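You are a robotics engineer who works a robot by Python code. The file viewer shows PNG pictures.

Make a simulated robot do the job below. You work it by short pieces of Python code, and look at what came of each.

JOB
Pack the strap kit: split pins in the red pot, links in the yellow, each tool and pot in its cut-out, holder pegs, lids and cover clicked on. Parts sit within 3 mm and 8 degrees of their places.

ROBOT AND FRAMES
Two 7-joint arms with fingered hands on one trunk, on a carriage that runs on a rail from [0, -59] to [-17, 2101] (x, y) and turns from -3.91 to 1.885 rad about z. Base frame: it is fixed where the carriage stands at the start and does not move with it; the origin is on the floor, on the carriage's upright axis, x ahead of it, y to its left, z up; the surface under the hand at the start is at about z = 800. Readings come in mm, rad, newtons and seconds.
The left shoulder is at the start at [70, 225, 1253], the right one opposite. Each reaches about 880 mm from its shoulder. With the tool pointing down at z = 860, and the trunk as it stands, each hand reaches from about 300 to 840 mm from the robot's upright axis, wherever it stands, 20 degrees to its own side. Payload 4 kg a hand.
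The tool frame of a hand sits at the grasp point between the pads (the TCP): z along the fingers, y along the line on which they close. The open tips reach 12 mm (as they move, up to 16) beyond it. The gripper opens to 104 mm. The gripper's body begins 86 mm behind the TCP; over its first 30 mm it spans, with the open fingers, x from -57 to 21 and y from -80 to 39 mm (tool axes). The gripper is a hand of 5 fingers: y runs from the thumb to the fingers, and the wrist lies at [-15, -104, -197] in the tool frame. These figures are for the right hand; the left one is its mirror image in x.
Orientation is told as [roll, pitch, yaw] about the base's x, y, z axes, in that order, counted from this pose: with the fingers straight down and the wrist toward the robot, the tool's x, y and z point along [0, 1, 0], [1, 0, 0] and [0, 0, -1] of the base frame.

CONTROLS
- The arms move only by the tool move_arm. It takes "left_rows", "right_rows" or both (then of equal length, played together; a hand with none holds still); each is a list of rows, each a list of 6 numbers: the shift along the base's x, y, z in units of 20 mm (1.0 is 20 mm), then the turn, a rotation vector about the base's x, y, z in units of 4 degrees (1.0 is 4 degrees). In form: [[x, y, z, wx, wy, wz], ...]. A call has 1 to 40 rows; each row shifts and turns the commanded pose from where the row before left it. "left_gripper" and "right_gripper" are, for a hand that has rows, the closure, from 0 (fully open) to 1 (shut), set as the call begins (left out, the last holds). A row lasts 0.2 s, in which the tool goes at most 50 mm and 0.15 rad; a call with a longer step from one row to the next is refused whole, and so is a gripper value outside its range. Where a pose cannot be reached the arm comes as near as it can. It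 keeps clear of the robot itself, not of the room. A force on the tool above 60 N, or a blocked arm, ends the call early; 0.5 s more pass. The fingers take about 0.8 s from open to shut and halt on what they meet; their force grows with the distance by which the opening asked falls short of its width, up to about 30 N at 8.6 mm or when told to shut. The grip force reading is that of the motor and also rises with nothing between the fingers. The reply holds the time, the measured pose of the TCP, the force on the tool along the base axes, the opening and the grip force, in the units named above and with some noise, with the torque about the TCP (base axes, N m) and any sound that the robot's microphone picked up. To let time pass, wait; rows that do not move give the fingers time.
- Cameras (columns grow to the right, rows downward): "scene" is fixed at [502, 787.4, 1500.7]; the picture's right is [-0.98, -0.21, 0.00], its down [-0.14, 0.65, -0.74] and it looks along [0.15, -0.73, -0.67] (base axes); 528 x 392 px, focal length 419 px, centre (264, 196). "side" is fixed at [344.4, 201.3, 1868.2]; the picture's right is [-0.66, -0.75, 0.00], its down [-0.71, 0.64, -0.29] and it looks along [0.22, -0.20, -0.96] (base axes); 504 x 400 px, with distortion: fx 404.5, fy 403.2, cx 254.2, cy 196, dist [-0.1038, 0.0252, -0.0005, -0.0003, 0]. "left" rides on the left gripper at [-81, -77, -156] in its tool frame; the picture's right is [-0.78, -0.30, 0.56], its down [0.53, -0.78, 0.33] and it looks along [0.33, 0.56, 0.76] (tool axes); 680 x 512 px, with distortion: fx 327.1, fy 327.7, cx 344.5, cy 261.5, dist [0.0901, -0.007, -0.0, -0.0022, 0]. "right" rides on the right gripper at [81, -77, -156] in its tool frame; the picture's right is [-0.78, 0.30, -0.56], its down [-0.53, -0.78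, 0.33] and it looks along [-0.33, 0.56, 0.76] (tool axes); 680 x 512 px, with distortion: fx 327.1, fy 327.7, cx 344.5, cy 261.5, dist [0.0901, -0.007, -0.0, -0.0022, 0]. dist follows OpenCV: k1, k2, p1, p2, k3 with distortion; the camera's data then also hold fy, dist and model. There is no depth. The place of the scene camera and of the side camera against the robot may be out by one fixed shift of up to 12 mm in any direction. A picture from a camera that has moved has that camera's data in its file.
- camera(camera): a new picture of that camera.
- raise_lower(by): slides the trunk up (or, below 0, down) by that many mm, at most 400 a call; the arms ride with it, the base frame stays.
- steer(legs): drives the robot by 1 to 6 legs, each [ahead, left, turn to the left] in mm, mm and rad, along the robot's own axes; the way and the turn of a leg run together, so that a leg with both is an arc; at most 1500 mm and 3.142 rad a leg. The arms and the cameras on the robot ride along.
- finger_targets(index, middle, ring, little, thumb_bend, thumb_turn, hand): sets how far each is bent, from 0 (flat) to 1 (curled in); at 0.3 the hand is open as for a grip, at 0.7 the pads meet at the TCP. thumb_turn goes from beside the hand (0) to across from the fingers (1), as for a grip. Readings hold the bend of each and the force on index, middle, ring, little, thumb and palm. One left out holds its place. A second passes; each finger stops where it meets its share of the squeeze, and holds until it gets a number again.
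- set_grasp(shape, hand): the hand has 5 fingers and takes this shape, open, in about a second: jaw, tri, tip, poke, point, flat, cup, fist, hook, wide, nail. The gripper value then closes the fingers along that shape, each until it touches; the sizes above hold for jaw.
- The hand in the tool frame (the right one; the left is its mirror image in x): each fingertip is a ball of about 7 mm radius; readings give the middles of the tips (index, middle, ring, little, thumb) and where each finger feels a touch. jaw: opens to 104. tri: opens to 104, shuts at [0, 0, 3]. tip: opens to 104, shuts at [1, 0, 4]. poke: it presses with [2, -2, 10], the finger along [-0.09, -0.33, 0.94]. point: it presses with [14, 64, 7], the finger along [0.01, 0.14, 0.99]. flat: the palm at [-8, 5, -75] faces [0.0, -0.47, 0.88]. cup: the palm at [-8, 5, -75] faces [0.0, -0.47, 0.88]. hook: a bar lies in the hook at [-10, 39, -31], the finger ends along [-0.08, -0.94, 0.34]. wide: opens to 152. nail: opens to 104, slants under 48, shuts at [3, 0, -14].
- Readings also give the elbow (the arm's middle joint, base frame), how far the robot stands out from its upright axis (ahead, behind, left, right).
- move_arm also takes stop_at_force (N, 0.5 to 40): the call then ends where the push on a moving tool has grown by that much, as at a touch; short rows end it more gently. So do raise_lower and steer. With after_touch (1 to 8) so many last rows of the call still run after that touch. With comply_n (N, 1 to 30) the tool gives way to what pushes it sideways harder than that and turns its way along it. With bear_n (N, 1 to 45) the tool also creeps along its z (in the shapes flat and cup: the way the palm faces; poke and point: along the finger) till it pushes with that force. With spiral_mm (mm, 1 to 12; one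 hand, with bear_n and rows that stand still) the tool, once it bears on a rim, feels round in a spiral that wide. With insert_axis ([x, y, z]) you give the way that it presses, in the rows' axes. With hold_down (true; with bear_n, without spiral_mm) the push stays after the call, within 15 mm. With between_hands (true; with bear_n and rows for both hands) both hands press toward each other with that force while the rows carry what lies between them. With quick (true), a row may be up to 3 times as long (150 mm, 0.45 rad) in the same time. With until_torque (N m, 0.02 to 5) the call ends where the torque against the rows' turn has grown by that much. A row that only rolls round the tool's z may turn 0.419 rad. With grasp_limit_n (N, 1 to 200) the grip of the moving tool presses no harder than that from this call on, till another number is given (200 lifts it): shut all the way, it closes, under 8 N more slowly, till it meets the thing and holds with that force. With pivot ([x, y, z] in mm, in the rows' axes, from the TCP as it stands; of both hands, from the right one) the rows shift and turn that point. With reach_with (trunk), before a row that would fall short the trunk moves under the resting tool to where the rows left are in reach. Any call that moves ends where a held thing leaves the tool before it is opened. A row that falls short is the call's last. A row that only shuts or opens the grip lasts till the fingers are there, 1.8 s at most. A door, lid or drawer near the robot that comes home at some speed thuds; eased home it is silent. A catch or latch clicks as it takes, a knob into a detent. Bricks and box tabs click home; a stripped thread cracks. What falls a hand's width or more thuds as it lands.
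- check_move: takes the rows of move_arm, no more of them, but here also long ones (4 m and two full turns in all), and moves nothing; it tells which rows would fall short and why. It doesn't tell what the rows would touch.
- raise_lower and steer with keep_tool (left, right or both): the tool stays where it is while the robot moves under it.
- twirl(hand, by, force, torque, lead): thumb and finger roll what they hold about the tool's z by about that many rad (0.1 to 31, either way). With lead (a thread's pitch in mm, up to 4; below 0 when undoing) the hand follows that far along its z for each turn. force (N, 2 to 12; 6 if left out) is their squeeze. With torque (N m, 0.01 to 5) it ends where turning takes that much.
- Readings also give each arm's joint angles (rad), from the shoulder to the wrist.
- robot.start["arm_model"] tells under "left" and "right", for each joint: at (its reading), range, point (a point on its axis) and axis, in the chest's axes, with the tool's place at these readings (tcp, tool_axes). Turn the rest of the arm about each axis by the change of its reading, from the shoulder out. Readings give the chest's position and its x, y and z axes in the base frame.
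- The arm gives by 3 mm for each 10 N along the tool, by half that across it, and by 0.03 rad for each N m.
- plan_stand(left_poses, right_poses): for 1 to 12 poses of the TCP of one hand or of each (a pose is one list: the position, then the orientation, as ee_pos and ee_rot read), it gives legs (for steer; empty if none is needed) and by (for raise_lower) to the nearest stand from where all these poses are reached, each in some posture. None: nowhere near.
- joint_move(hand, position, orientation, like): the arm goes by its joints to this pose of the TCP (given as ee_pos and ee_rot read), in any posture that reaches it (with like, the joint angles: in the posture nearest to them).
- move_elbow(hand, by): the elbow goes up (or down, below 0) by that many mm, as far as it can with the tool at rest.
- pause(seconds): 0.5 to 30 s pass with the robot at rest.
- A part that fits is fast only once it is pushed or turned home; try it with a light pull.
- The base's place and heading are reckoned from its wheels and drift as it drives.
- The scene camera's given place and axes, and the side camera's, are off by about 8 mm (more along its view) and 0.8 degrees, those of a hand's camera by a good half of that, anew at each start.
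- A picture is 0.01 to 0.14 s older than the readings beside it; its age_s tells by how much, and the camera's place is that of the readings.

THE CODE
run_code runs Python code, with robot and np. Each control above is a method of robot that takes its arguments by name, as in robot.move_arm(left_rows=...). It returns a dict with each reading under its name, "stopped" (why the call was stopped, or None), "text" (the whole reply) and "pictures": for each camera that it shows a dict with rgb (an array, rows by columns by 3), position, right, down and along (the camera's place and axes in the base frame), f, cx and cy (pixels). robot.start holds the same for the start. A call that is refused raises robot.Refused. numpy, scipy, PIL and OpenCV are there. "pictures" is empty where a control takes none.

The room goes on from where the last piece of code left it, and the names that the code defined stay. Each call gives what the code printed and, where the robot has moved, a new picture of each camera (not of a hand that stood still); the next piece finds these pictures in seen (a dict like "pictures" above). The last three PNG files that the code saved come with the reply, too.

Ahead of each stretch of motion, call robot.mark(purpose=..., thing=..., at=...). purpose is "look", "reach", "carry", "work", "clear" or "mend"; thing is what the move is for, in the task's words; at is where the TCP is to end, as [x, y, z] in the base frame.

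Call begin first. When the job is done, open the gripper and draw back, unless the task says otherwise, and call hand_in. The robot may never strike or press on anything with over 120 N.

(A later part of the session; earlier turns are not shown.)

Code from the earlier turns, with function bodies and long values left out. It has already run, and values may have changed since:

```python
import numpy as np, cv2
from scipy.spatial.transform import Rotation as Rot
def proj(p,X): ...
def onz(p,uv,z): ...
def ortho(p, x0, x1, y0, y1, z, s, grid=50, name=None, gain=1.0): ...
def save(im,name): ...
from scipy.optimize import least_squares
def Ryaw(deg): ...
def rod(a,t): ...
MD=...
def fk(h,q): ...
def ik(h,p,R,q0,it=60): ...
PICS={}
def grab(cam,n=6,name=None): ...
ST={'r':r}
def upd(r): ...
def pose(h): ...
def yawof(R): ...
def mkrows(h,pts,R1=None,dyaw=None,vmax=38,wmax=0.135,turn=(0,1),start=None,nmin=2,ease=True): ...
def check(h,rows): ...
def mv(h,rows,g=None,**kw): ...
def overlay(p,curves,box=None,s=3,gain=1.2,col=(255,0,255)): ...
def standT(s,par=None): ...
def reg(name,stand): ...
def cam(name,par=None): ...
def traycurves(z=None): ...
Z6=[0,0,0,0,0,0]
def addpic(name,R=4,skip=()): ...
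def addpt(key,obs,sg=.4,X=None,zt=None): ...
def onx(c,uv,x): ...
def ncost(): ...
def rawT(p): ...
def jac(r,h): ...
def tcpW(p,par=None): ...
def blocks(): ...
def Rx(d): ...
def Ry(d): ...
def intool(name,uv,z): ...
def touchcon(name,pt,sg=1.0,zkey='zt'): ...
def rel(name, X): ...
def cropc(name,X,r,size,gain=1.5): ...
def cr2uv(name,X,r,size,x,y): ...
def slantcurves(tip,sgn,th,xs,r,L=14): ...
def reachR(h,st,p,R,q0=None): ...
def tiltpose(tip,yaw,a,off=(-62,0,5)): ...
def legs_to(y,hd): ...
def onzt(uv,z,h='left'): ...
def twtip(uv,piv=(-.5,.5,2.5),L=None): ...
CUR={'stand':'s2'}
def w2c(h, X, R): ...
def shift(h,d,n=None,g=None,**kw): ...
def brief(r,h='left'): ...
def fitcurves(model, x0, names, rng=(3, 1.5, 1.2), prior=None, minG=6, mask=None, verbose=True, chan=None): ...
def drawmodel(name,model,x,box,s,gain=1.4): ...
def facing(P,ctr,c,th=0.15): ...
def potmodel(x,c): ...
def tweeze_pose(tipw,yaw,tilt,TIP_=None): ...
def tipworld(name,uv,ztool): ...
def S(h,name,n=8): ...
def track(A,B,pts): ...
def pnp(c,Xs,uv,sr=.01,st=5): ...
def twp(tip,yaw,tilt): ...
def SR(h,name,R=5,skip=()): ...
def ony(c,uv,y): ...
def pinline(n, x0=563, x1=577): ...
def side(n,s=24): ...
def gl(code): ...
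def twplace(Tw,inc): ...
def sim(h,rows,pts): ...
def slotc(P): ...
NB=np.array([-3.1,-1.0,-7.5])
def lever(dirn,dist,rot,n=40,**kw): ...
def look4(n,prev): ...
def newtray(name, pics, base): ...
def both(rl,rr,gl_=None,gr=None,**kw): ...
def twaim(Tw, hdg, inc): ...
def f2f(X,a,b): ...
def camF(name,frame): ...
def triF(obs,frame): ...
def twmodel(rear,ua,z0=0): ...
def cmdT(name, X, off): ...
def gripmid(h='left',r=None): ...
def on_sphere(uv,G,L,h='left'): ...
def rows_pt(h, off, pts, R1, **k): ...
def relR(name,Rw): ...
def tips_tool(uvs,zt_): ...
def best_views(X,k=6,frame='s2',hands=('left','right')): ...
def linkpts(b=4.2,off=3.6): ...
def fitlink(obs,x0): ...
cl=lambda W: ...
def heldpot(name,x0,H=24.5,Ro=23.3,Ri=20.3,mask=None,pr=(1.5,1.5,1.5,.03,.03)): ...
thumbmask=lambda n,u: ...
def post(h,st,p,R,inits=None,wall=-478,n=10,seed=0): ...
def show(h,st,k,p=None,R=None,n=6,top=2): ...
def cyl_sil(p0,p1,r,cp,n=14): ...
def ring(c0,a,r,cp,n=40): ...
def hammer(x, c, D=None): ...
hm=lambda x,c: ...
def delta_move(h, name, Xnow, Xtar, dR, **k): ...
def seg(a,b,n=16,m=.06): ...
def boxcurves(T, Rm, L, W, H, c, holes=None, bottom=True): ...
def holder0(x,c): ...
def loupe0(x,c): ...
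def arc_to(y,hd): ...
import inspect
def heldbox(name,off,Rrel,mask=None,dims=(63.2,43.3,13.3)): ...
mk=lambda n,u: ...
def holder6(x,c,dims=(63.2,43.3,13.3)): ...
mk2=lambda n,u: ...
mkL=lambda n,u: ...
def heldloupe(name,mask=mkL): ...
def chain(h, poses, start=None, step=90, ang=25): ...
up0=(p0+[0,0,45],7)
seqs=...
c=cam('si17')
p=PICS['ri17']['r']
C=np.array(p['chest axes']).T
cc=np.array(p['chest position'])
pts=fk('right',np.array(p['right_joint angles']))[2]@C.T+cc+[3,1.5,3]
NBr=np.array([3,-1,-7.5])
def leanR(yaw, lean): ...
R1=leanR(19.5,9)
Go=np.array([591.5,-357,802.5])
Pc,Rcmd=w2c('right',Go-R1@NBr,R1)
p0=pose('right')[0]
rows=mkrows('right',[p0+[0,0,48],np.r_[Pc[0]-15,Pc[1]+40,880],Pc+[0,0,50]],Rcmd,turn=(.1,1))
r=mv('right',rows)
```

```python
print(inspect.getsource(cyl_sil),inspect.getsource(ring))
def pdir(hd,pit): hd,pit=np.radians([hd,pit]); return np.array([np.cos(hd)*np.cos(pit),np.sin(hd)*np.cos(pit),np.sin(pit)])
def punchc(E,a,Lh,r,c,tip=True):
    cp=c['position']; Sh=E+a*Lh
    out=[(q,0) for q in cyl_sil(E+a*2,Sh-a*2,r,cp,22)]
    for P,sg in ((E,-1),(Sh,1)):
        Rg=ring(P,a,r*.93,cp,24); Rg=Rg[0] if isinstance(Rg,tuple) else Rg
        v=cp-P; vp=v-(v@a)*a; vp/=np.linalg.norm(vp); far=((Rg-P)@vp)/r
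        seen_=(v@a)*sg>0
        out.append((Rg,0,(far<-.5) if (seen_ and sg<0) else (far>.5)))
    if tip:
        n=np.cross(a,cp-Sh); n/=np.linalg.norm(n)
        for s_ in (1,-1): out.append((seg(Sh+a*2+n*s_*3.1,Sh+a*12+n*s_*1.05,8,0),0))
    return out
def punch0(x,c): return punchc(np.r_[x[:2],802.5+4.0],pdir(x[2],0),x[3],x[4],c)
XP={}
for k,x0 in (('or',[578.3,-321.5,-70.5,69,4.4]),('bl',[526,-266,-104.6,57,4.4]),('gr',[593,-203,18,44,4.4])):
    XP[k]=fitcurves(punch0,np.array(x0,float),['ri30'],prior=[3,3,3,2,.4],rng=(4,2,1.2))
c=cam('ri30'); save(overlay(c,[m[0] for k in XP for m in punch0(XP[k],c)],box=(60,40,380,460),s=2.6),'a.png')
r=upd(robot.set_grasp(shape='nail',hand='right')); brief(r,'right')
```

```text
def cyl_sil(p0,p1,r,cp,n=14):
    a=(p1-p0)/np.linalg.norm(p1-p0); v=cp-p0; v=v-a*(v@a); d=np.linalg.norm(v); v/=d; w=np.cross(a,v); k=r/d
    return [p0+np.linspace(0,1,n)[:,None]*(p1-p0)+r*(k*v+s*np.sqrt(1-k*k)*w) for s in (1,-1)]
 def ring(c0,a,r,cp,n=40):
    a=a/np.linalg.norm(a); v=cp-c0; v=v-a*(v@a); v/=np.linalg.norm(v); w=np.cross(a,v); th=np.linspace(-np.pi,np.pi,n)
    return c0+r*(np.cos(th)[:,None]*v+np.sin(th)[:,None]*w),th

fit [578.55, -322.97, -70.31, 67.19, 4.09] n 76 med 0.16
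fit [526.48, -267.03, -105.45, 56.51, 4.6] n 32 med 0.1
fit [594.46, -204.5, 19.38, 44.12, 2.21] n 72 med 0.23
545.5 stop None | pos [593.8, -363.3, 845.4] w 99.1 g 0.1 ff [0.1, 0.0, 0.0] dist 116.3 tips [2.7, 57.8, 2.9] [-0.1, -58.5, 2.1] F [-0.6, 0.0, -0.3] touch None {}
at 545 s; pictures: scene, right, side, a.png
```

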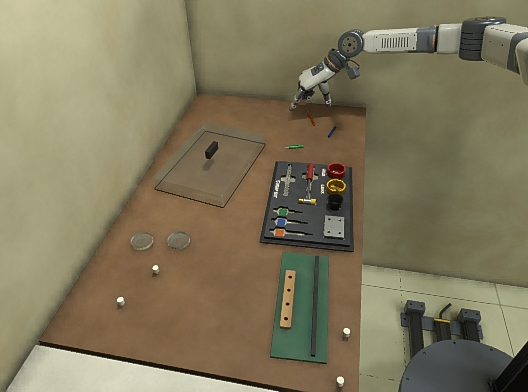

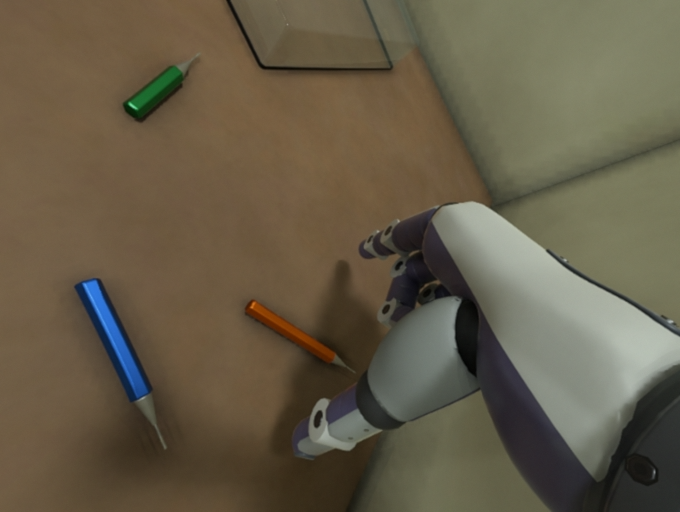

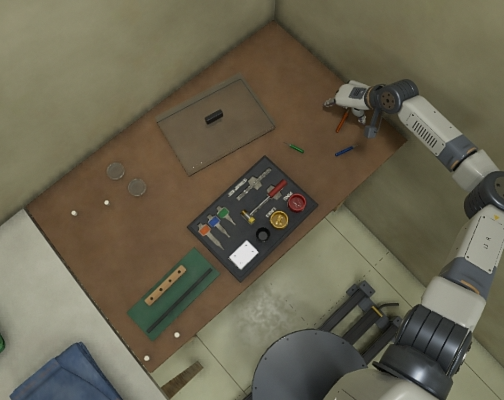

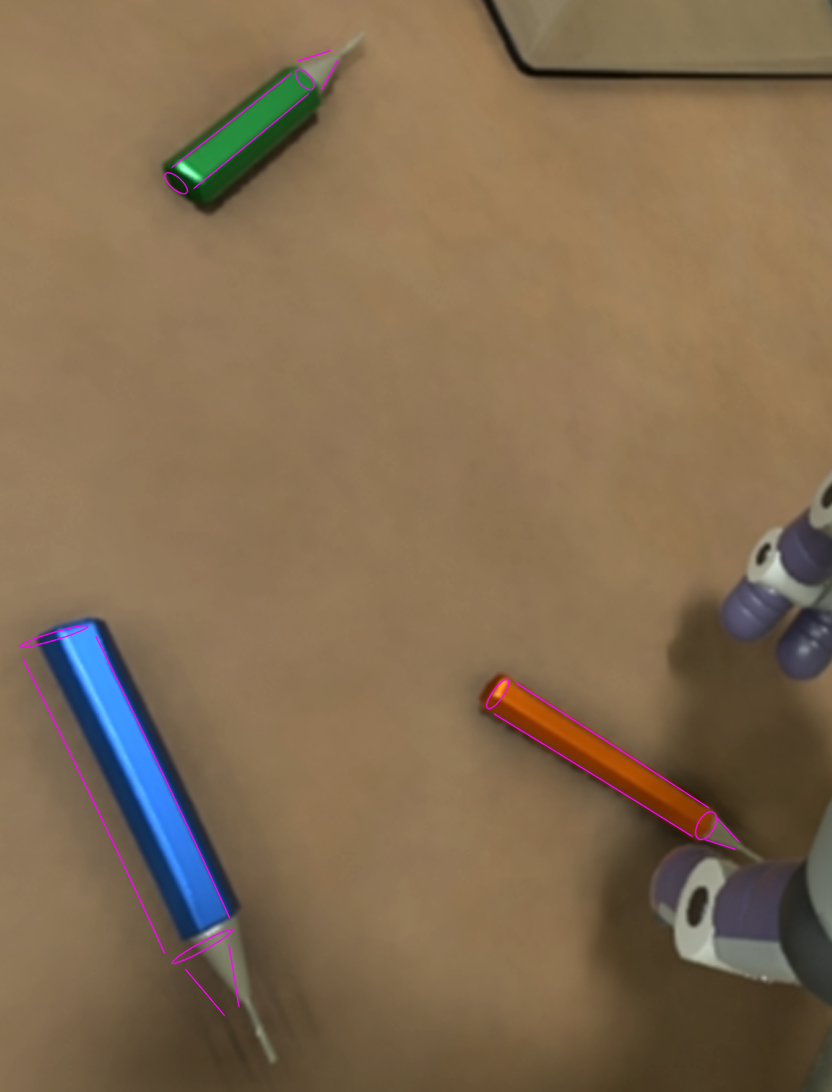

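```python
from scipy.spatial import ConvexHull
def chroma(rgb,k):
    I=rgb.astype(np.float32); s=I.sum(2)+25; R_,G_,B_=I[...,0],I[...,1],I[...,2]
    if k=='or': return (R_-B_)/s-.40
    if k=='bl': return (B_-R_)/s-.20
    if k=='gr': return (G_-R_)/s-.10
def prism(E,a,Lh,r=4.55,roll=0):
    u=np.cross([0,0,1.],a); u/=np.linalg.norm(u); w=np.cross(a,u); th=np.radians(roll+60*np.arange(6)); o=r*(np.cos(th)[:,None]*u+np.sin(th)[:,None]*w)
    return np.vstack([E+o*.85,E+a*.7+o,E+a*(Lh-.7)+o,E+a*Lh+o*.85])
def hullres(uv,P):
    h=ConvexHull(uv); return (P@h.equations[:,:2].T+h.equations[:,2]).max(1)
def hullcurve(uv): h=ConvexHull(uv); return uv[np.r_[h.vertices,h.vertices[0]]]
def colpts(name,k,uv0,pad=7,s=4):
    c=cam(name); lo=np.maximum(np.floor(uv0.min(0)-pad),0).astype(int); hi=np.minimum(np.ceil(uv0.max(0)+pad),[c['rgb'].shape[1]-1,c['rgb'].shape[0]-1]).astype(int)
    M=np.array([[1/s,0,lo[0]],[0,1/s,lo[1]]],np.float32); sz=tuple(((hi-lo)*s).tolist())
    im=cv2.warpAffine(c['rgb'],M,sz,flags=cv2.INTER_CUBIC|cv2.WARP_INVERSE_MAP)
    m=(chroma(im,k)>0).astype(np.uint8); cs=cv2.findContours(m,cv2.RETR_EXTERNAL,cv2.CHAIN_APPROX_NONE)[0]
    P=np.vstack([q[::2,0] for q in cs if cv2.contourArea(q)>12*s*s])/s+lo
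    return P[hullres(uv0,P)<pad]
def fitpunch(name,k,f,x0,prior,verbose=True,pad=7):
    # f(x)->(E,a,Lh,r)
    c=cam(name); P=colpts(name,k,proj(c,prism(*f(x0))),pad); x0=np.array(x0,float); x=x0.copy(); use=np.ones(len(P),bool)
    for it,fs in enumerate((2,.6,.35)):
        s=least_squares(lambda x:np.r_[hullres(proj(c,prism(*f(x))),P[use])*.6,(x-x0)/prior*.5],x,loss='cauchy',f_scale=fs*.6); x=s.x
        d=hullres(proj(c,prism(*f(x))),P); use=d>-(3,1.2,1)[it]
    if verbose: print(name,k,x.round(2).tolist(),'n',use.sum(),'/',len(P),'med',np.median(np.abs(d[use])).round(2))
    return x,hullcurve(proj(c,prism(*f(x))))
ftab=lambda x:(np.r_[x[:2],802.5+3.95],pdir(x[2],0),x[3],x[4])
S('right','ri31'); cv=[]
for k,x0 in (('or',[578.3,-321.5,-70.5,69,4.55]),('bl',[527.5,-266,-104.6,57,4.55]),('gr',[594,-204,19,44,4.55])):
    XP[k],h=fitpunch('ri31',k,ftab,x0,[3,3,3,3,.4]); cv.append(h)
save(overlay(cam('ri31'),cv,box=(60,40,380,460),s=2.6),'a.png')
```

```text
ri31 or [578.05, -321.41, -70.13, 67.96, 4.16] n 383 / 383 med 0.12
ri31 bl [528.69, -266.86, -105.37, 54.81, 3.76] n 536 / 536 med 0.13
ri31 gr [595.96, -205.19, 19.85, 41.83, 4.13] n 271 / 272 med 0.12
at 545 s; pictures: a.png
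```

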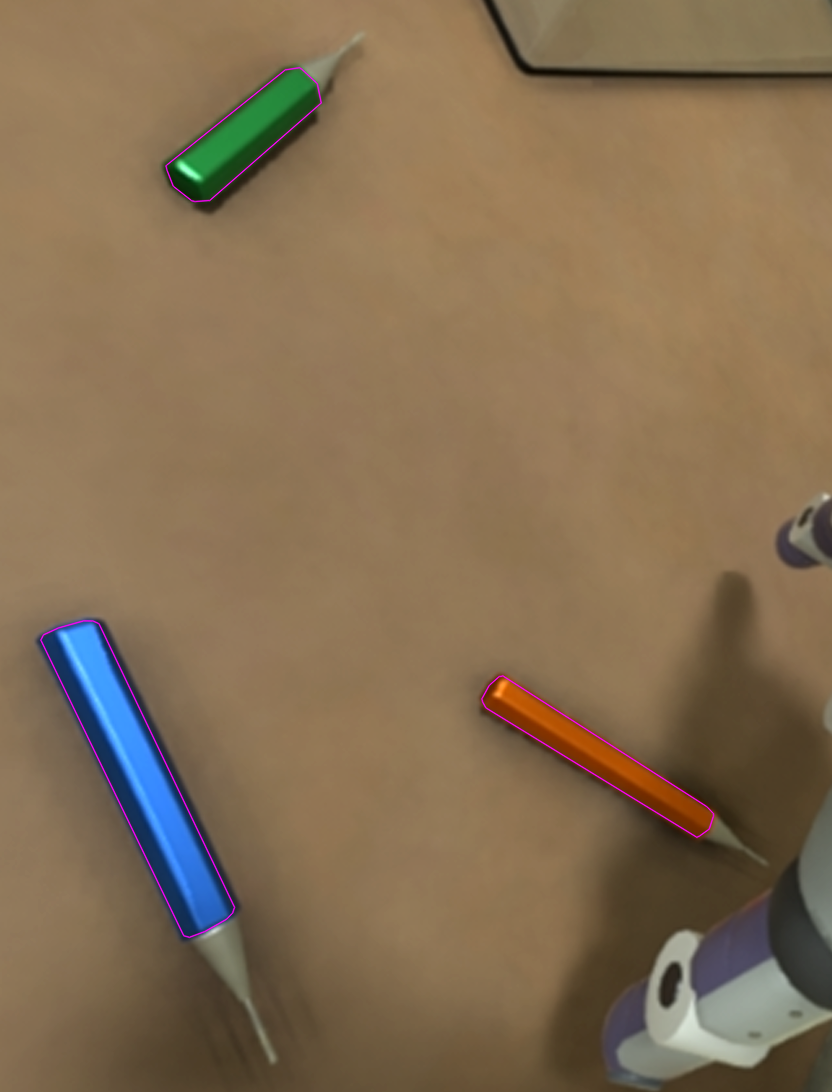

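```python
x=XP['or']; a=pdir(x[2],0); Go=np.r_[x[:2],802.5]+a*37
R1=leanR(x[2]+90,9); Pc=rel('ri31',Go-R1@NBr); print(Pc)
p0=pose('right')[0]
H_=Pc+[0,0,6.5]; dv=H_-p0; rv=Rot.from_matrix(relR('ri31',R1)@pose('right')[1].T).as_rotvec(); print(np.degrees(rv))
w=np.array([.1,.16,.2,.2,.17,.11,.06]); wl=np.array([.3,.4,.3,0,0,0,0])
rows=[[dv[0]*l/20,dv[1]*l/20,dv[2]*k/20,*(np.degrees(rv)*l/4)] for k,l in zip(w,wl)]
r=mv('right',rows,1-18/104,grasp_limit_n=6); brief(r,'right')
S('right','ri32')
x,h=fitpunch('ri32','or',ftab,XP['or'],[3,3,3,.3,.2])
t,R=tcpW(PICS['ri32']); m=gripmid('right'); M=t+R@np.r_[m[:2],-7.5]; a=pdir(x[2],0); d=M-np.r_[x[:2],802.5]; print('mid',m,'along',d@a,'across',d@np.cross([0,0,1],a),'h',d[2],'yaw',yawof(R))
save(overlay(cam('ri32'),[h,M[None]],box=(240,230,440,390),s=5,gain=1.6),'a.png')
```

```text
[ 589.94979002 -363.11839624  793.99533981]
[0.16757493 0.06687887 0.59276045]
547.4 stop None | pos [587.8, -361.7, 800.1] w 21.8 g 1.6 ff [0.0, 0.0, 0.0] dist 34.2 tips [3.3, 17.0, -13.1] [2.0, -17.1, -15.1] F [-0.2, 1.2, 0.5] touch None {}
ri32 or [577.24, -321.43, -69.43, 66.71, 4.51] n 397 / 421 med 0.27
mid [  2.65  -0.05 -14.1 ] along 36.320131106455065 across -0.057053128234969636 h 6.2946301708547026 yaw 20.23913567409374
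at 547 s; pictures: scene, right, side, a.png
```

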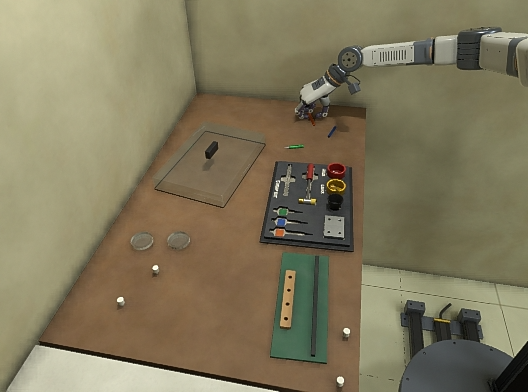

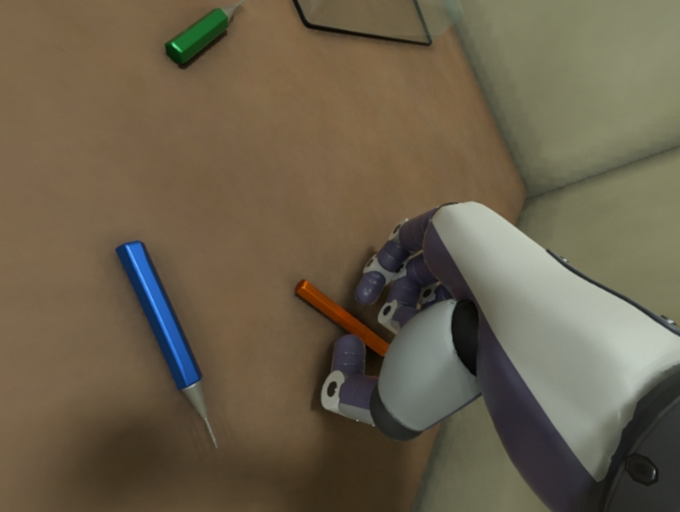

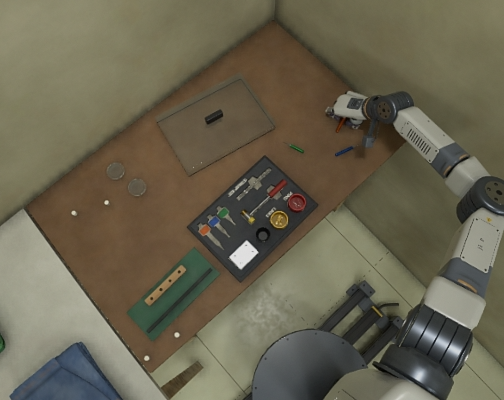

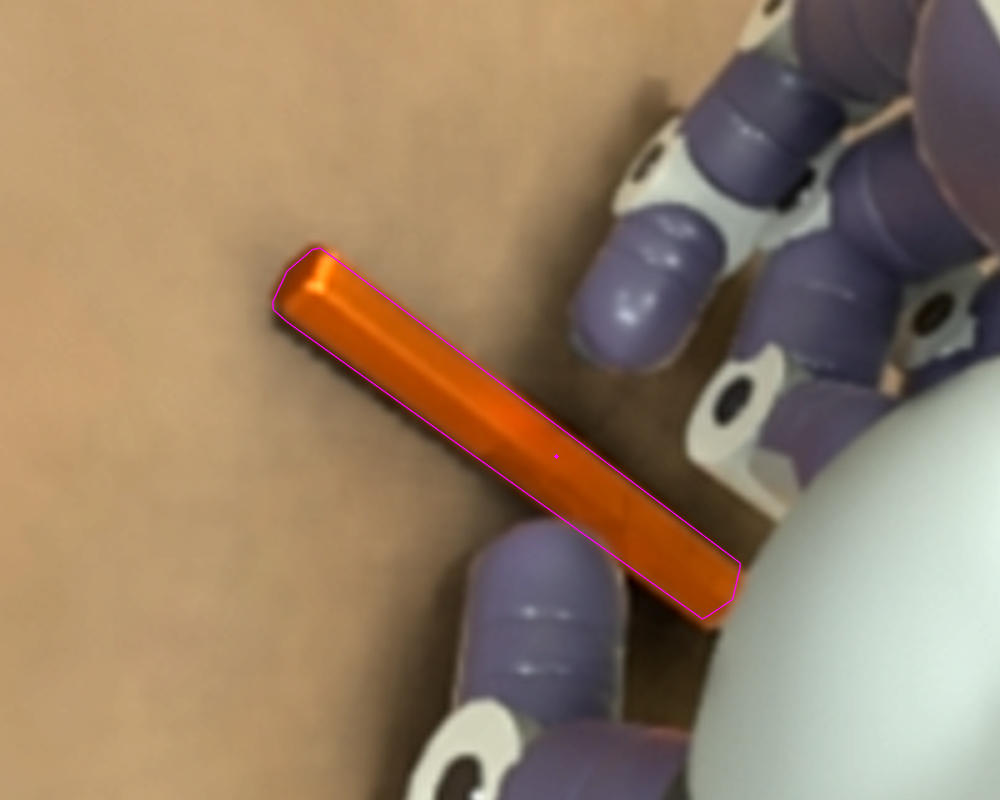

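```python
r=mv('right',[[0,0,-.2,0,0,0],Z6,Z6],bear_n=3); brief(r,'right')
r=mv('right',[Z6]*4,1.0,grasp_limit_n=6,bear_n=3); brief(r,'right')
S('right','ri33')
save(overlay(cam('ri33'),[],box=(240,230,440,390),s=5,gain=1.6),'a.png')
```

```text
548.2 stop None | pos [588.8, -363.7, 793.6] w 18.5 g 0.0 ff [0.7, 0.0, 0.0] dist 32.8 tips [3.3, 16.6, -14.2] [2.3, -16.2, -14.8] F [-0.39, -0.24, 0.32] touch [[6.8, 11.4, -7.2], None, None, None, None] {}
550.2 stop None | pos [588.1, -362.0, 794.6] w 4.5 g 6.0 ff [6.2, 0.1, 4.4] dist 19.1 tips [4.2, 6.4, -13.9] [2.3, -12.5, -16.2] F [0.7, 0.31, 3.01] touch [[4.0, 4.5, -8.9], None, None, None, [1.8, -5.8, -10.8]] {}
at 550 s; pictures: scene, right, side, a.png
```

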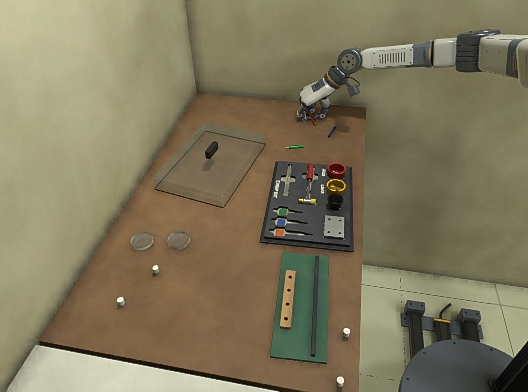

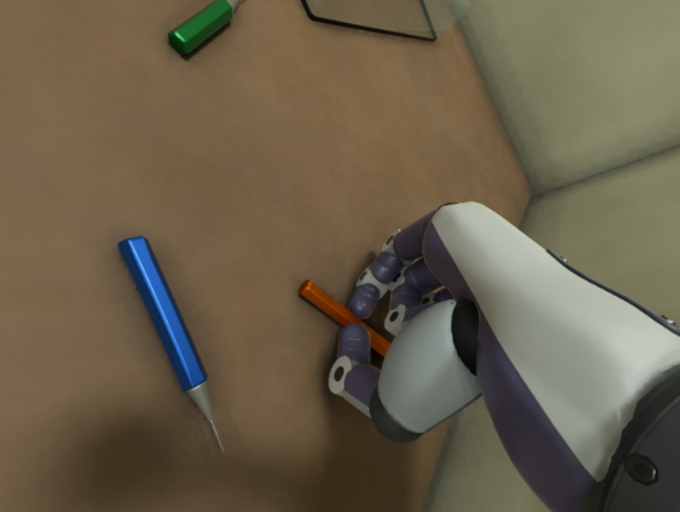

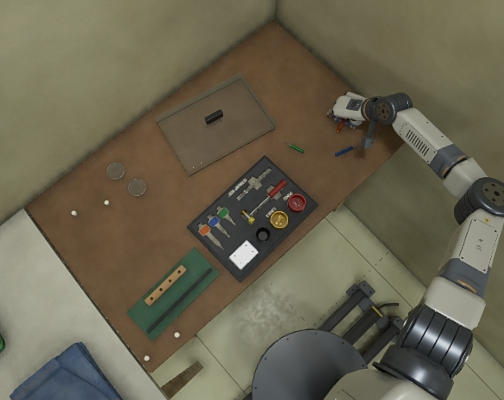

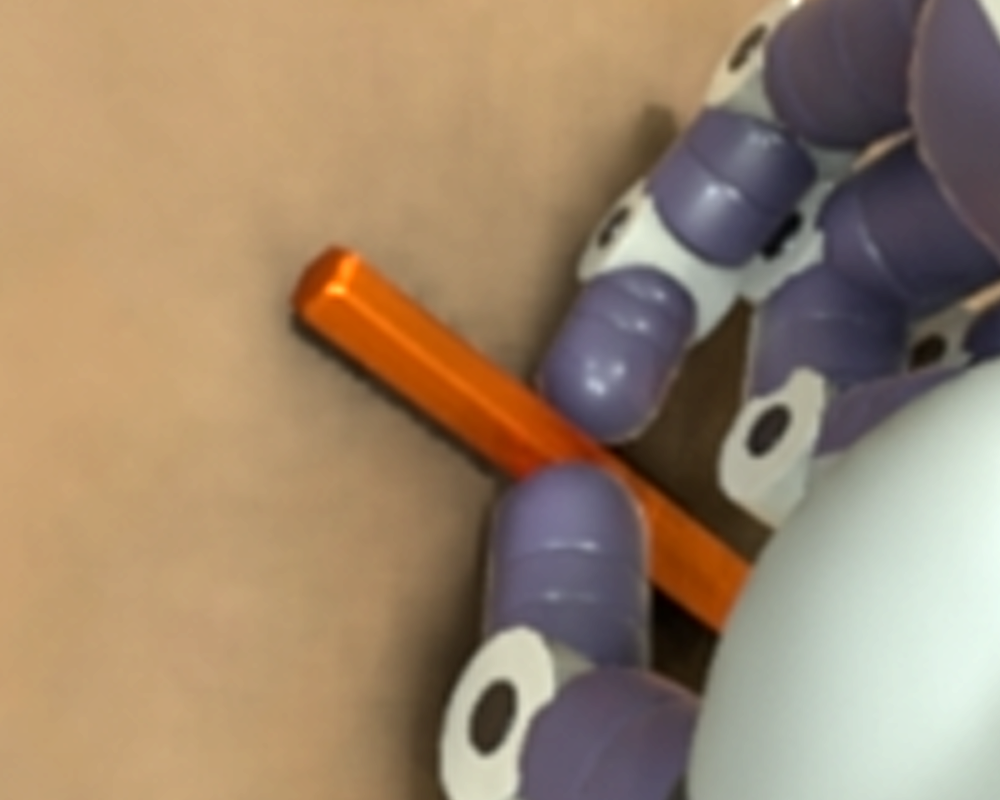

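```python
xo33,h=fitpunch('ri33','or',ftab,x,[3,3,3,.1,.1])
robot.mark(purpose='carry',thing='orange punch',at=[590,150,812])
r=mv('right',[[0,0,.4,0,0,0]]*3); brief(r,'right')
S('right','ri34')
def heldpunch(name,k,x0,Lh,r=4.3,prior=(2,2,.7,4,4)):
    # x: grip point of the axis in tool frame (3), heading & pitch in tool frame; grip 'g' mm from rear is x0[5]
    t,R=tcpW(PICS[name]); g=x0[5]
    def f(x):
        hd,pt=np.radians(x[3:5]); at=np.array([np.cos(hd)*np.cos(pt),np.sin(hd)*np.cos(pt),np.sin(pt)]); a=R@at
        return t+R@x[:3]-a*g,a,Lh,r
    x,h=fitpunch(name,k,f,x0[:5],np.array(prior)); E,a,_,_=f(x)
    print(' rear',E.round(1),'heading',np.degrees(np.arctan2(a[1],a[0])).round(1),'pitch',np.degrees(np.arcsin(a[2])).round(1))
    return np.r_[x,g],E,a,h
def totool(name,x,g):
    t,R=tcpW(PICS[name]); E,a,_,_=ftab(x); at=R.T@a
    return np.r_[R.T@(E+a*g-t),np.degrees(np.arctan2(at[1],at[0])),np.degrees(np.arcsin(at[2])),g]
xt=totool('ri33',xo33,37); print(xt.round(1))
xt1,E,a,h=heldpunch('ri34','or',xt,68.5)
save(overlay(cam('ri34'),[h],box=(240,230,440,390),s=5,gain=1.6),'a.png')
```

```text
ri33 or [575.8, -321.09, -69.96, 66.71, 4.48] n 348 / 446 med 0.21
551.2 stop None | pos [587.1, -363.0, 816.5] w 3.3 g 3.0 ff [2.0, 0.0, 1.7] dist 18.9 tips [4.2, 6.4, -13.9] [2.5, -12.4, -14.9] F [0.1, 0.3, 0.4] touch [[1.6, 0.6, -9.1], None, None, None, [1.7, -6.3, -9.8]] {}
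[   2.1   -2.5  -11.  -179.7    9.2   37. ]
ri34 or [2.33, -0.05, -4.07, -186.53, 7.19] n 296 / 369 med 0.24
 rear [ 573.1 -324.1  820.4] heading -63.1 pitch 1.9
at 551 s; pictures: scene, right, side, a.png
```

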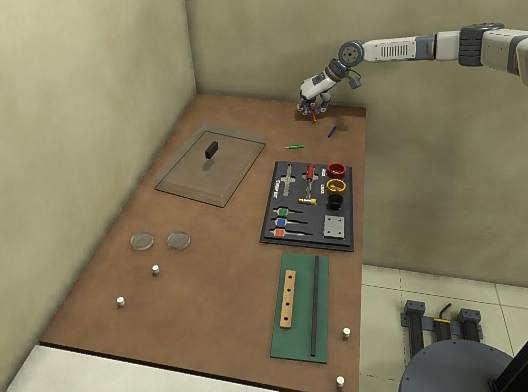

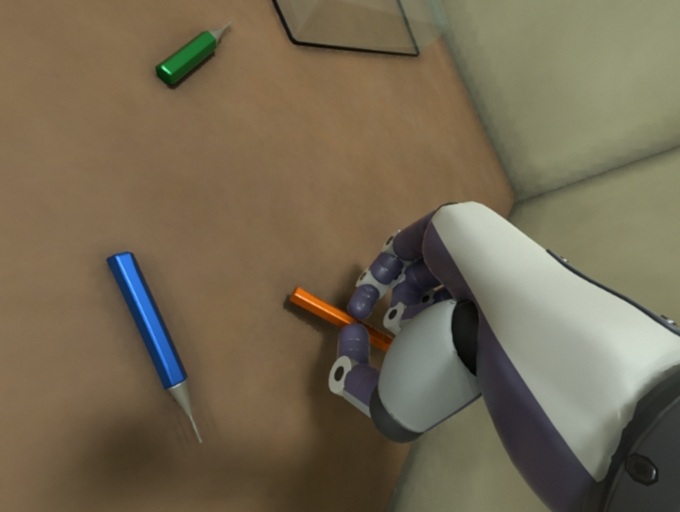

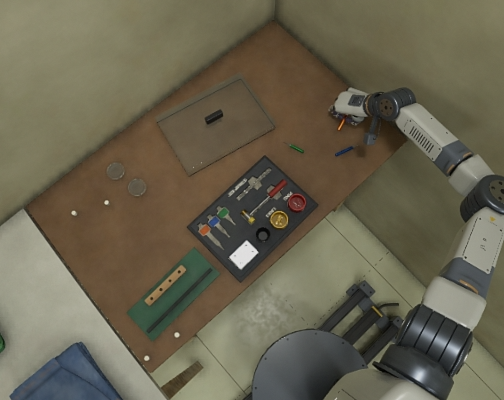

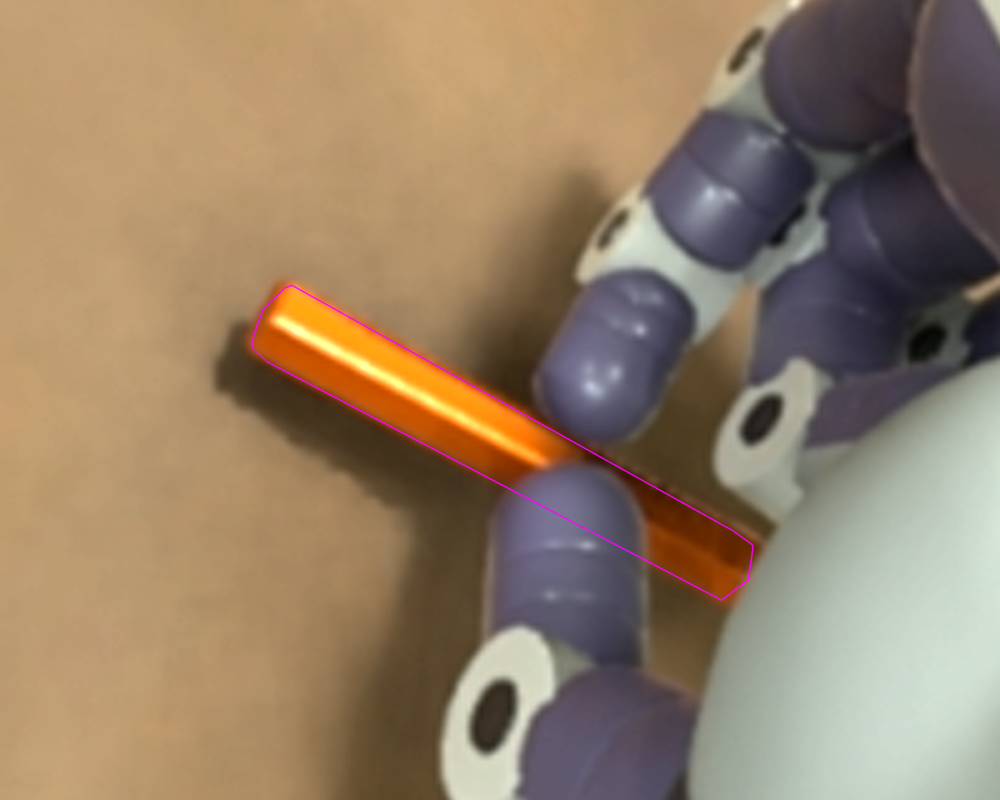

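```python
_colpts=colpts
def colpts(name,k,uv0,pad=7,s=4):
    P=_colpts(name,k,uv0,pad,s)
    if PICS[name]['cam']=='right' and ST['r']['right_shape']=='nail' and ST['r']['right_gripper_width']<12:
        hand=((P[:,0]>384)&(P[:,1]>325))|((np.hypot(P[:,0]-353.5,P[:,1]-339)<19.5))|(np.hypot(P[:,0]-361,P[:,1]-305)<15.5)|((P[:,0]>336)&(P[:,0]<372)&(P[:,1]>339))
        P=P[~hand]
    return P
xt1,E,a,h=heldpunch('ri34','or',xt,68.5,prior=(.3,.2,.1,2,30))
grab('side',8,'si18'); reg('si18','s2'); grab('scene',8,'sc18'); reg('sc18','s2')
save(overlay(cam('ri34'),[h],box=(240,230,440,390),s=5,gain=1.6),'a.png')
c=cam('sc18'); u=proj(c,E+a*40).ravel(); save(overlay(c,[np.array([E,E+a*68.5])],box=(u[0]-25,u[1]-25,u[0]+25,u[1]+25),s=16),'b.png')
c=cam('si18'); u=proj(c,E+a*40).ravel(); save(overlay(c,[np.array([E,E+a*68.5])],box=(u[0]-25,u[1]-25,u[0]+25,u[1]+25),s=16),'c.png')
```

```text
ri34 or [2.26, -3.09, -10.96, -180.68, -6.07] n 195 / 216 med 0.19
 rear [ 573.8 -323.9  818.7] heading -68.9 pitch 15.2
at 551 s; pictures: a.png, b.png, c.png
```

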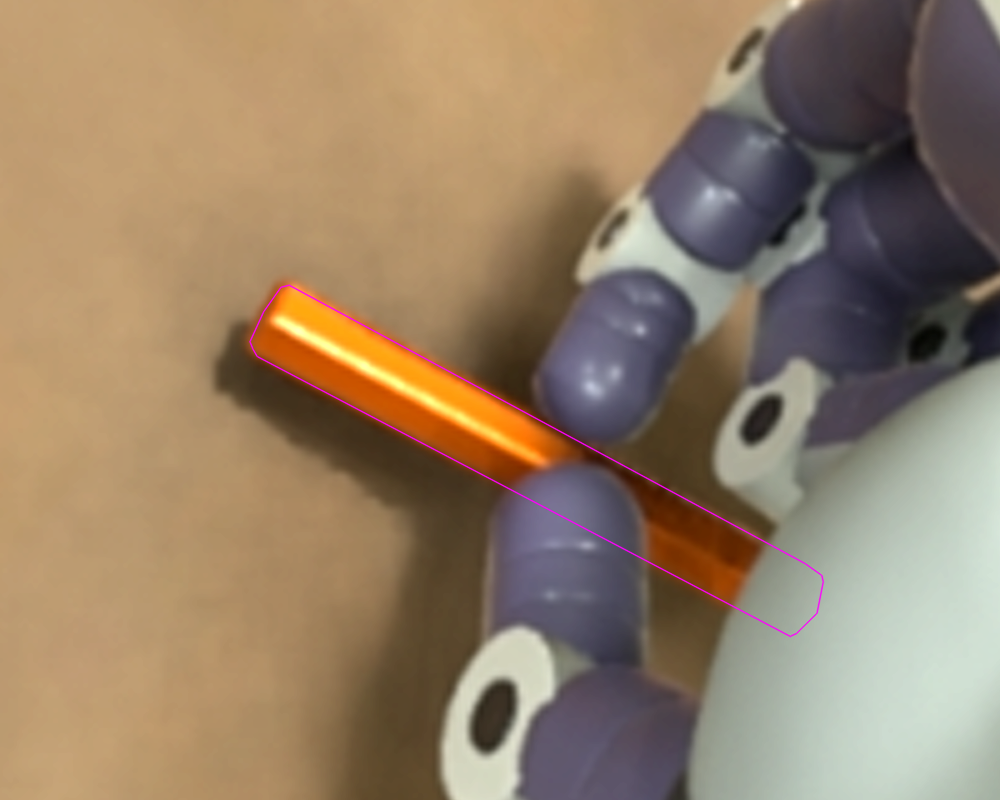

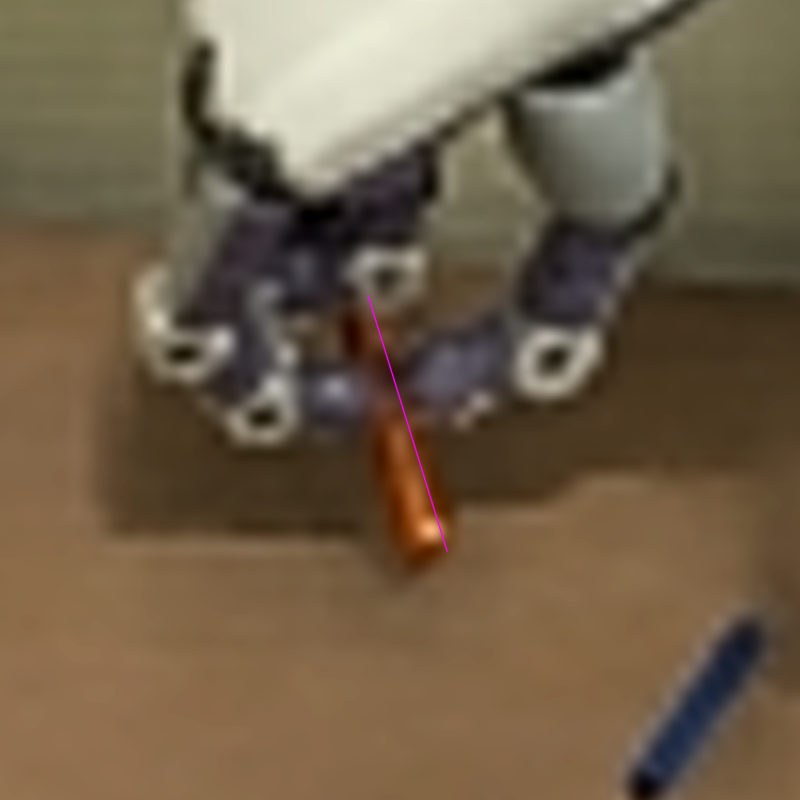

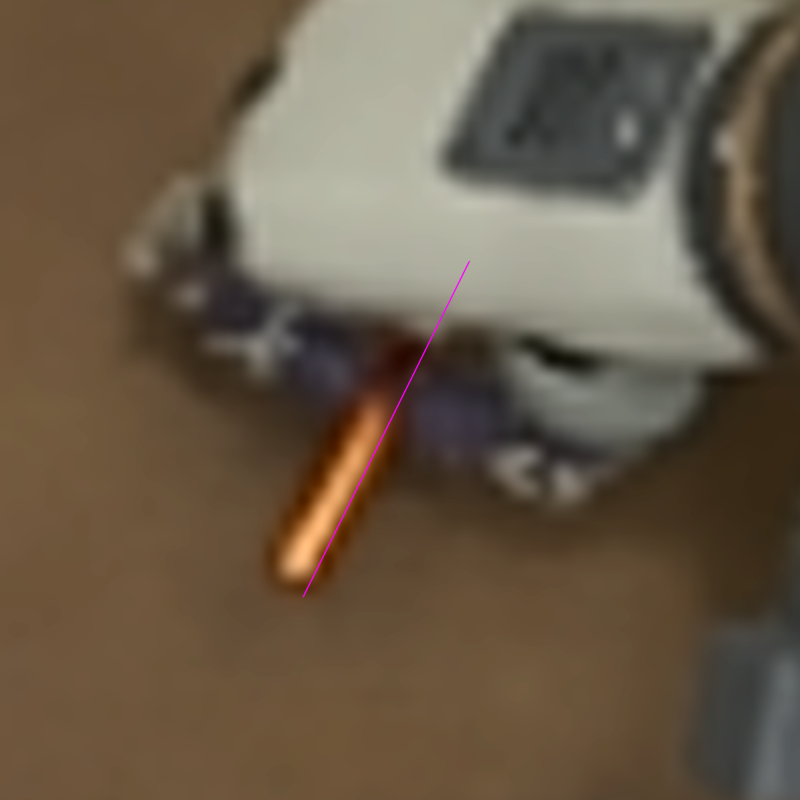

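```python
r=upd(robot.pause(seconds=1.0)); brief(r,'right')
S('right','ri35')
xt2,E,a,h=heldpunch('ri35','or',xt1,68.5,prior=(.3,.2,.1,2,30))
SLOT={'or':(np.array([635.5,145.1]),np.array([536.9,142.2]),68.8),'bl':(np.array([638.65,111.3]),np.array([552.0,108.5]),57.0),'gr':(np.array([639.7,77.0]),np.array([567.1,74.1]),43.5)}
def slotpose(k,g,z,frame='T2'):
    Rr,Tp,Lh=SLOT[k]; a=pdir(181.87,0); G=np.r_[Rr,z]+a*(g+1.8)
    Ra,_=standT('T2'); Rb,_=standT(frame)
    return f2f(G,'T2',frame),Rb@Ra.T@a
Gt,at=slotpose('or',37,836,'s2'); print(Gt,np.degrees(np.arctan2(at[1],at[0])))
Gn=E+a*37
for lean in (0,-4):
    R1=leanR(np.degrees(np.arctan2(at[1],at[0]))+90-0.7,lean)
    off=xt2[:3]; Pc,Rcmd=w2c('right',Gt-R1@off,R1); T1=Pc+Rcmd@off
    p0=pose('right')[0]+pose('right')[1]@off
    rows=rows_pt('right',off,[p0+[0,20,32],np.r_[T1[0],T1[1]-10,858],T1],Rcmd,turn=(.08,.92),vmax=30,wmax=.11)
    print(lean,len(rows),check('right',rows)[:200])
print(sim('right',rows,[off])[:,0].round().tolist())
```

```text
552.2 stop None | pos [587.2, -363.1, 816.3] w 2.8 g 3.2 ff [1.8, 0.0, 1.6] dist 17.8 tips [4.2, 6.4, -13.9] [1.9, -11.2, -15.1] F [0.12, 0.01, -0.09] touch [[-0.1, 2.4, -8.7], None, None, None, [3.1, -4.5, -10.3]] {}
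ri35 or [4.61, -3.31, -10.95, -187.7, 7.0] n 294 / 507 med 0.2
 rear [ 568.4 -322.6  826.5] heading -62.0 pitch 2.1
[588.85900597 149.19400044 836.        ] -176.6001137070156
0 22 every row is in reach
right fingertips at the last pose, as now bent (base frame): [[588.0, 137.0, 835.0], [576.0, 147.0, 875.0], [559.0, 149.0, 883.0], [547.0, 149.0, 888.0], [585.0, 155.0, 836.0]]
-4 22 every row is in reach
right fingertips at the last pose, as now bent (base frame): [[587.0, 137.0, 835.0], [572.0, 146.0, 874.0], [555.0, 149.0, 881.0], [542.0, 149.0, 885.0], [584.0, 155.0, 836.0]]
[[582.0, -351.0, 838.0], [582.0, -330.0, 852.0], [582.0, -305.0, 857.0], [582.0, -280.0, 858.0], [583.0, -255.0, 858.0], [583.0, -230.0, 858.0], [583.0, -204.0, 858.0], [583.0, -179.0, 858.0], [584.0, -154.0, 858.0], [584.0, -129.0, 858.0], [584.0, -103.0, 858.0], [584.0, -78.0, 858.0], [584.0, -53.0, 858.0], [585.0, -28.0, 858.0], [585.0, -3.0, 858.0], [585.0, 23.0, 858.0], [585.0, 48.0, 858.0], [586.0, 73.0, 858.0], [586.0, 98.0, 857.0], [586.0, 125.0, 854.0], [586.0, 143.0, 842.0], [586.0, 147.0, 832.0]]
at 552 s; pictures: scene, side
```

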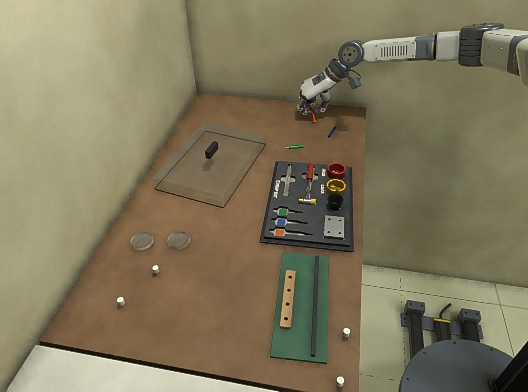

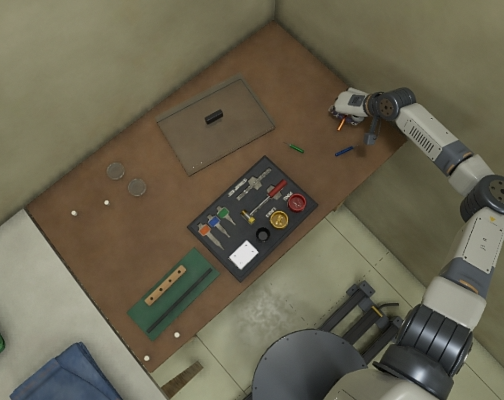

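```python
a1=overlay(cam('ri34'),[],box=(270,260,410,370),s=5,gain=1.6); P=colpts('ri35','or',proj(cam('ri35'),prism(E,a,68.5)))
a2=overlay(cam('ri35'),[p[None] for p in P[::4]],box=(270,260,410,370),s=5,gain=1.6)
save(np.vstack([a1,a2]),'a.png')
```

```text
at 552 s; pictures: a.png
```

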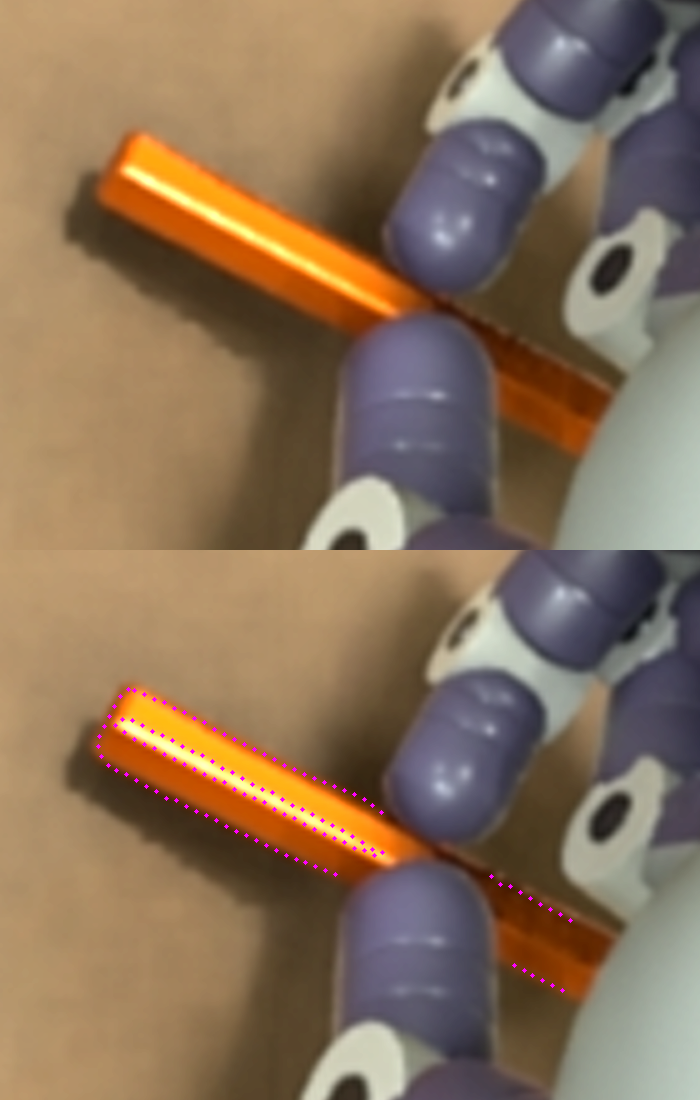

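```python
_colpts2=colpts
def _colpts(name,k,uv0,pad=7,s=4):
    c=cam(name); lo=np.maximum(np.floor(uv0.min(0)-pad),0).astype(int); hi=np.minimum(np.ceil(uv0.max(0)+pad),[c['rgb'].shape[1]-1,c['rgb'].shape[0]-1]).astype(int)
    M=np.array([[1/s,0,lo[0]],[0,1/s,lo[1]]],np.float32); sz=tuple(((hi-lo)*s).tolist())
    im=cv2.warpAffine(c['rgb'],M,sz,flags=cv2.INTER_CUBIC|cv2.WARP_INVERSE_MAP)
    m=(chroma(im,k)>0).astype(np.uint8); m=cv2.morphologyEx(m,cv2.MORPH_CLOSE,cv2.getStructuringElement(cv2.MORPH_ELLIPSE,(21,21)),borderType=cv2.BORDER_CONSTANT,borderValue=0)
    cs=cv2.findContours(m,cv2.RETR_EXTERNAL,cv2.CHAIN_APPROX_NONE)[0]
    P=np.vstack([q[::2,0] for q in cs if cv2.contourArea(q)>12*s*s])/s+lo
    return P[hullres(uv0,P)<pad]
xt2,E,a,h=heldpunch('ri35','or',xt1,68.5,prior=(.3,.2,.1,2,30))
R1=leanR(np.degrees(np.arctan2(at[1],at[0]))+90-0.7,0)
off=xt2[:3]; Pc,Rcmd=w2c('right',Gt+[0,0,3]-R1@off,R1); T1=Pc+Rcmd@off
p0=pose('right')[0]+pose('right')[1]@off
rows=rows_pt('right',off,[p0+[0,20,32],np.r_[T1[0],T1[1]-10,858],T1],Rcmd,turn=(.08,.92),vmax=32,wmax=.125)
t_=check('right',rows); print(len(rows),t_[:40])
if t_.startswith('every'):
    r=mv('right',rows); brief(r,'right'); print(r['right_elbow'],r['right_joint angles'],r['chest position'])
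    CUR['stand']='T2'; SR('right','ri36',skip=('ye','re','tw','ha','ho','lo'))
    save(overlay(cam('ri36'),traycurves(),box=(200,200,480,440),s=3.6,gain=1.6),'a.png')
```

```text
ri35 or [5.19, -3.4, -10.95, -188.68, 9.26] n 289 / 289 med 0.2
 rear [ 567.6 -322.3  827.9] heading -61.1 pitch -0.2
20 every row is in reach
right fingertips a
557.0 stop None | pos [581.8, 143.0, 823.8] w 0.8 g 2.8 ff [3.2, 0.1, 2.9] dist 17.0 tips [4.3, 5.6, -14.0] [1.9, -11.2, -15.1] F [-0.1, 0.5, -0.8] touch [[2.4, 1.2, -8.9], None, None, None, [1.9, -5.2, -10.0]] {}
[443.5, -38.2, 1096.7] [1.272, 0.447, -1.625, 1.403, 1.096, -1.957, 2.74] [-1.7, 212.0, 1189.1]
ri36 coarse [ 9.1 -2.5  2. ] 53
ri36 coarse [ 9.8 -1.  -0.5] 54
ri36 [ 3.6067e+00  2.0830e-01  2.3873e+00 -3.5000e-03 -8.0000e-04  1.0000e-03]
at 557 s; pictures: scene, right, side, a.png
```

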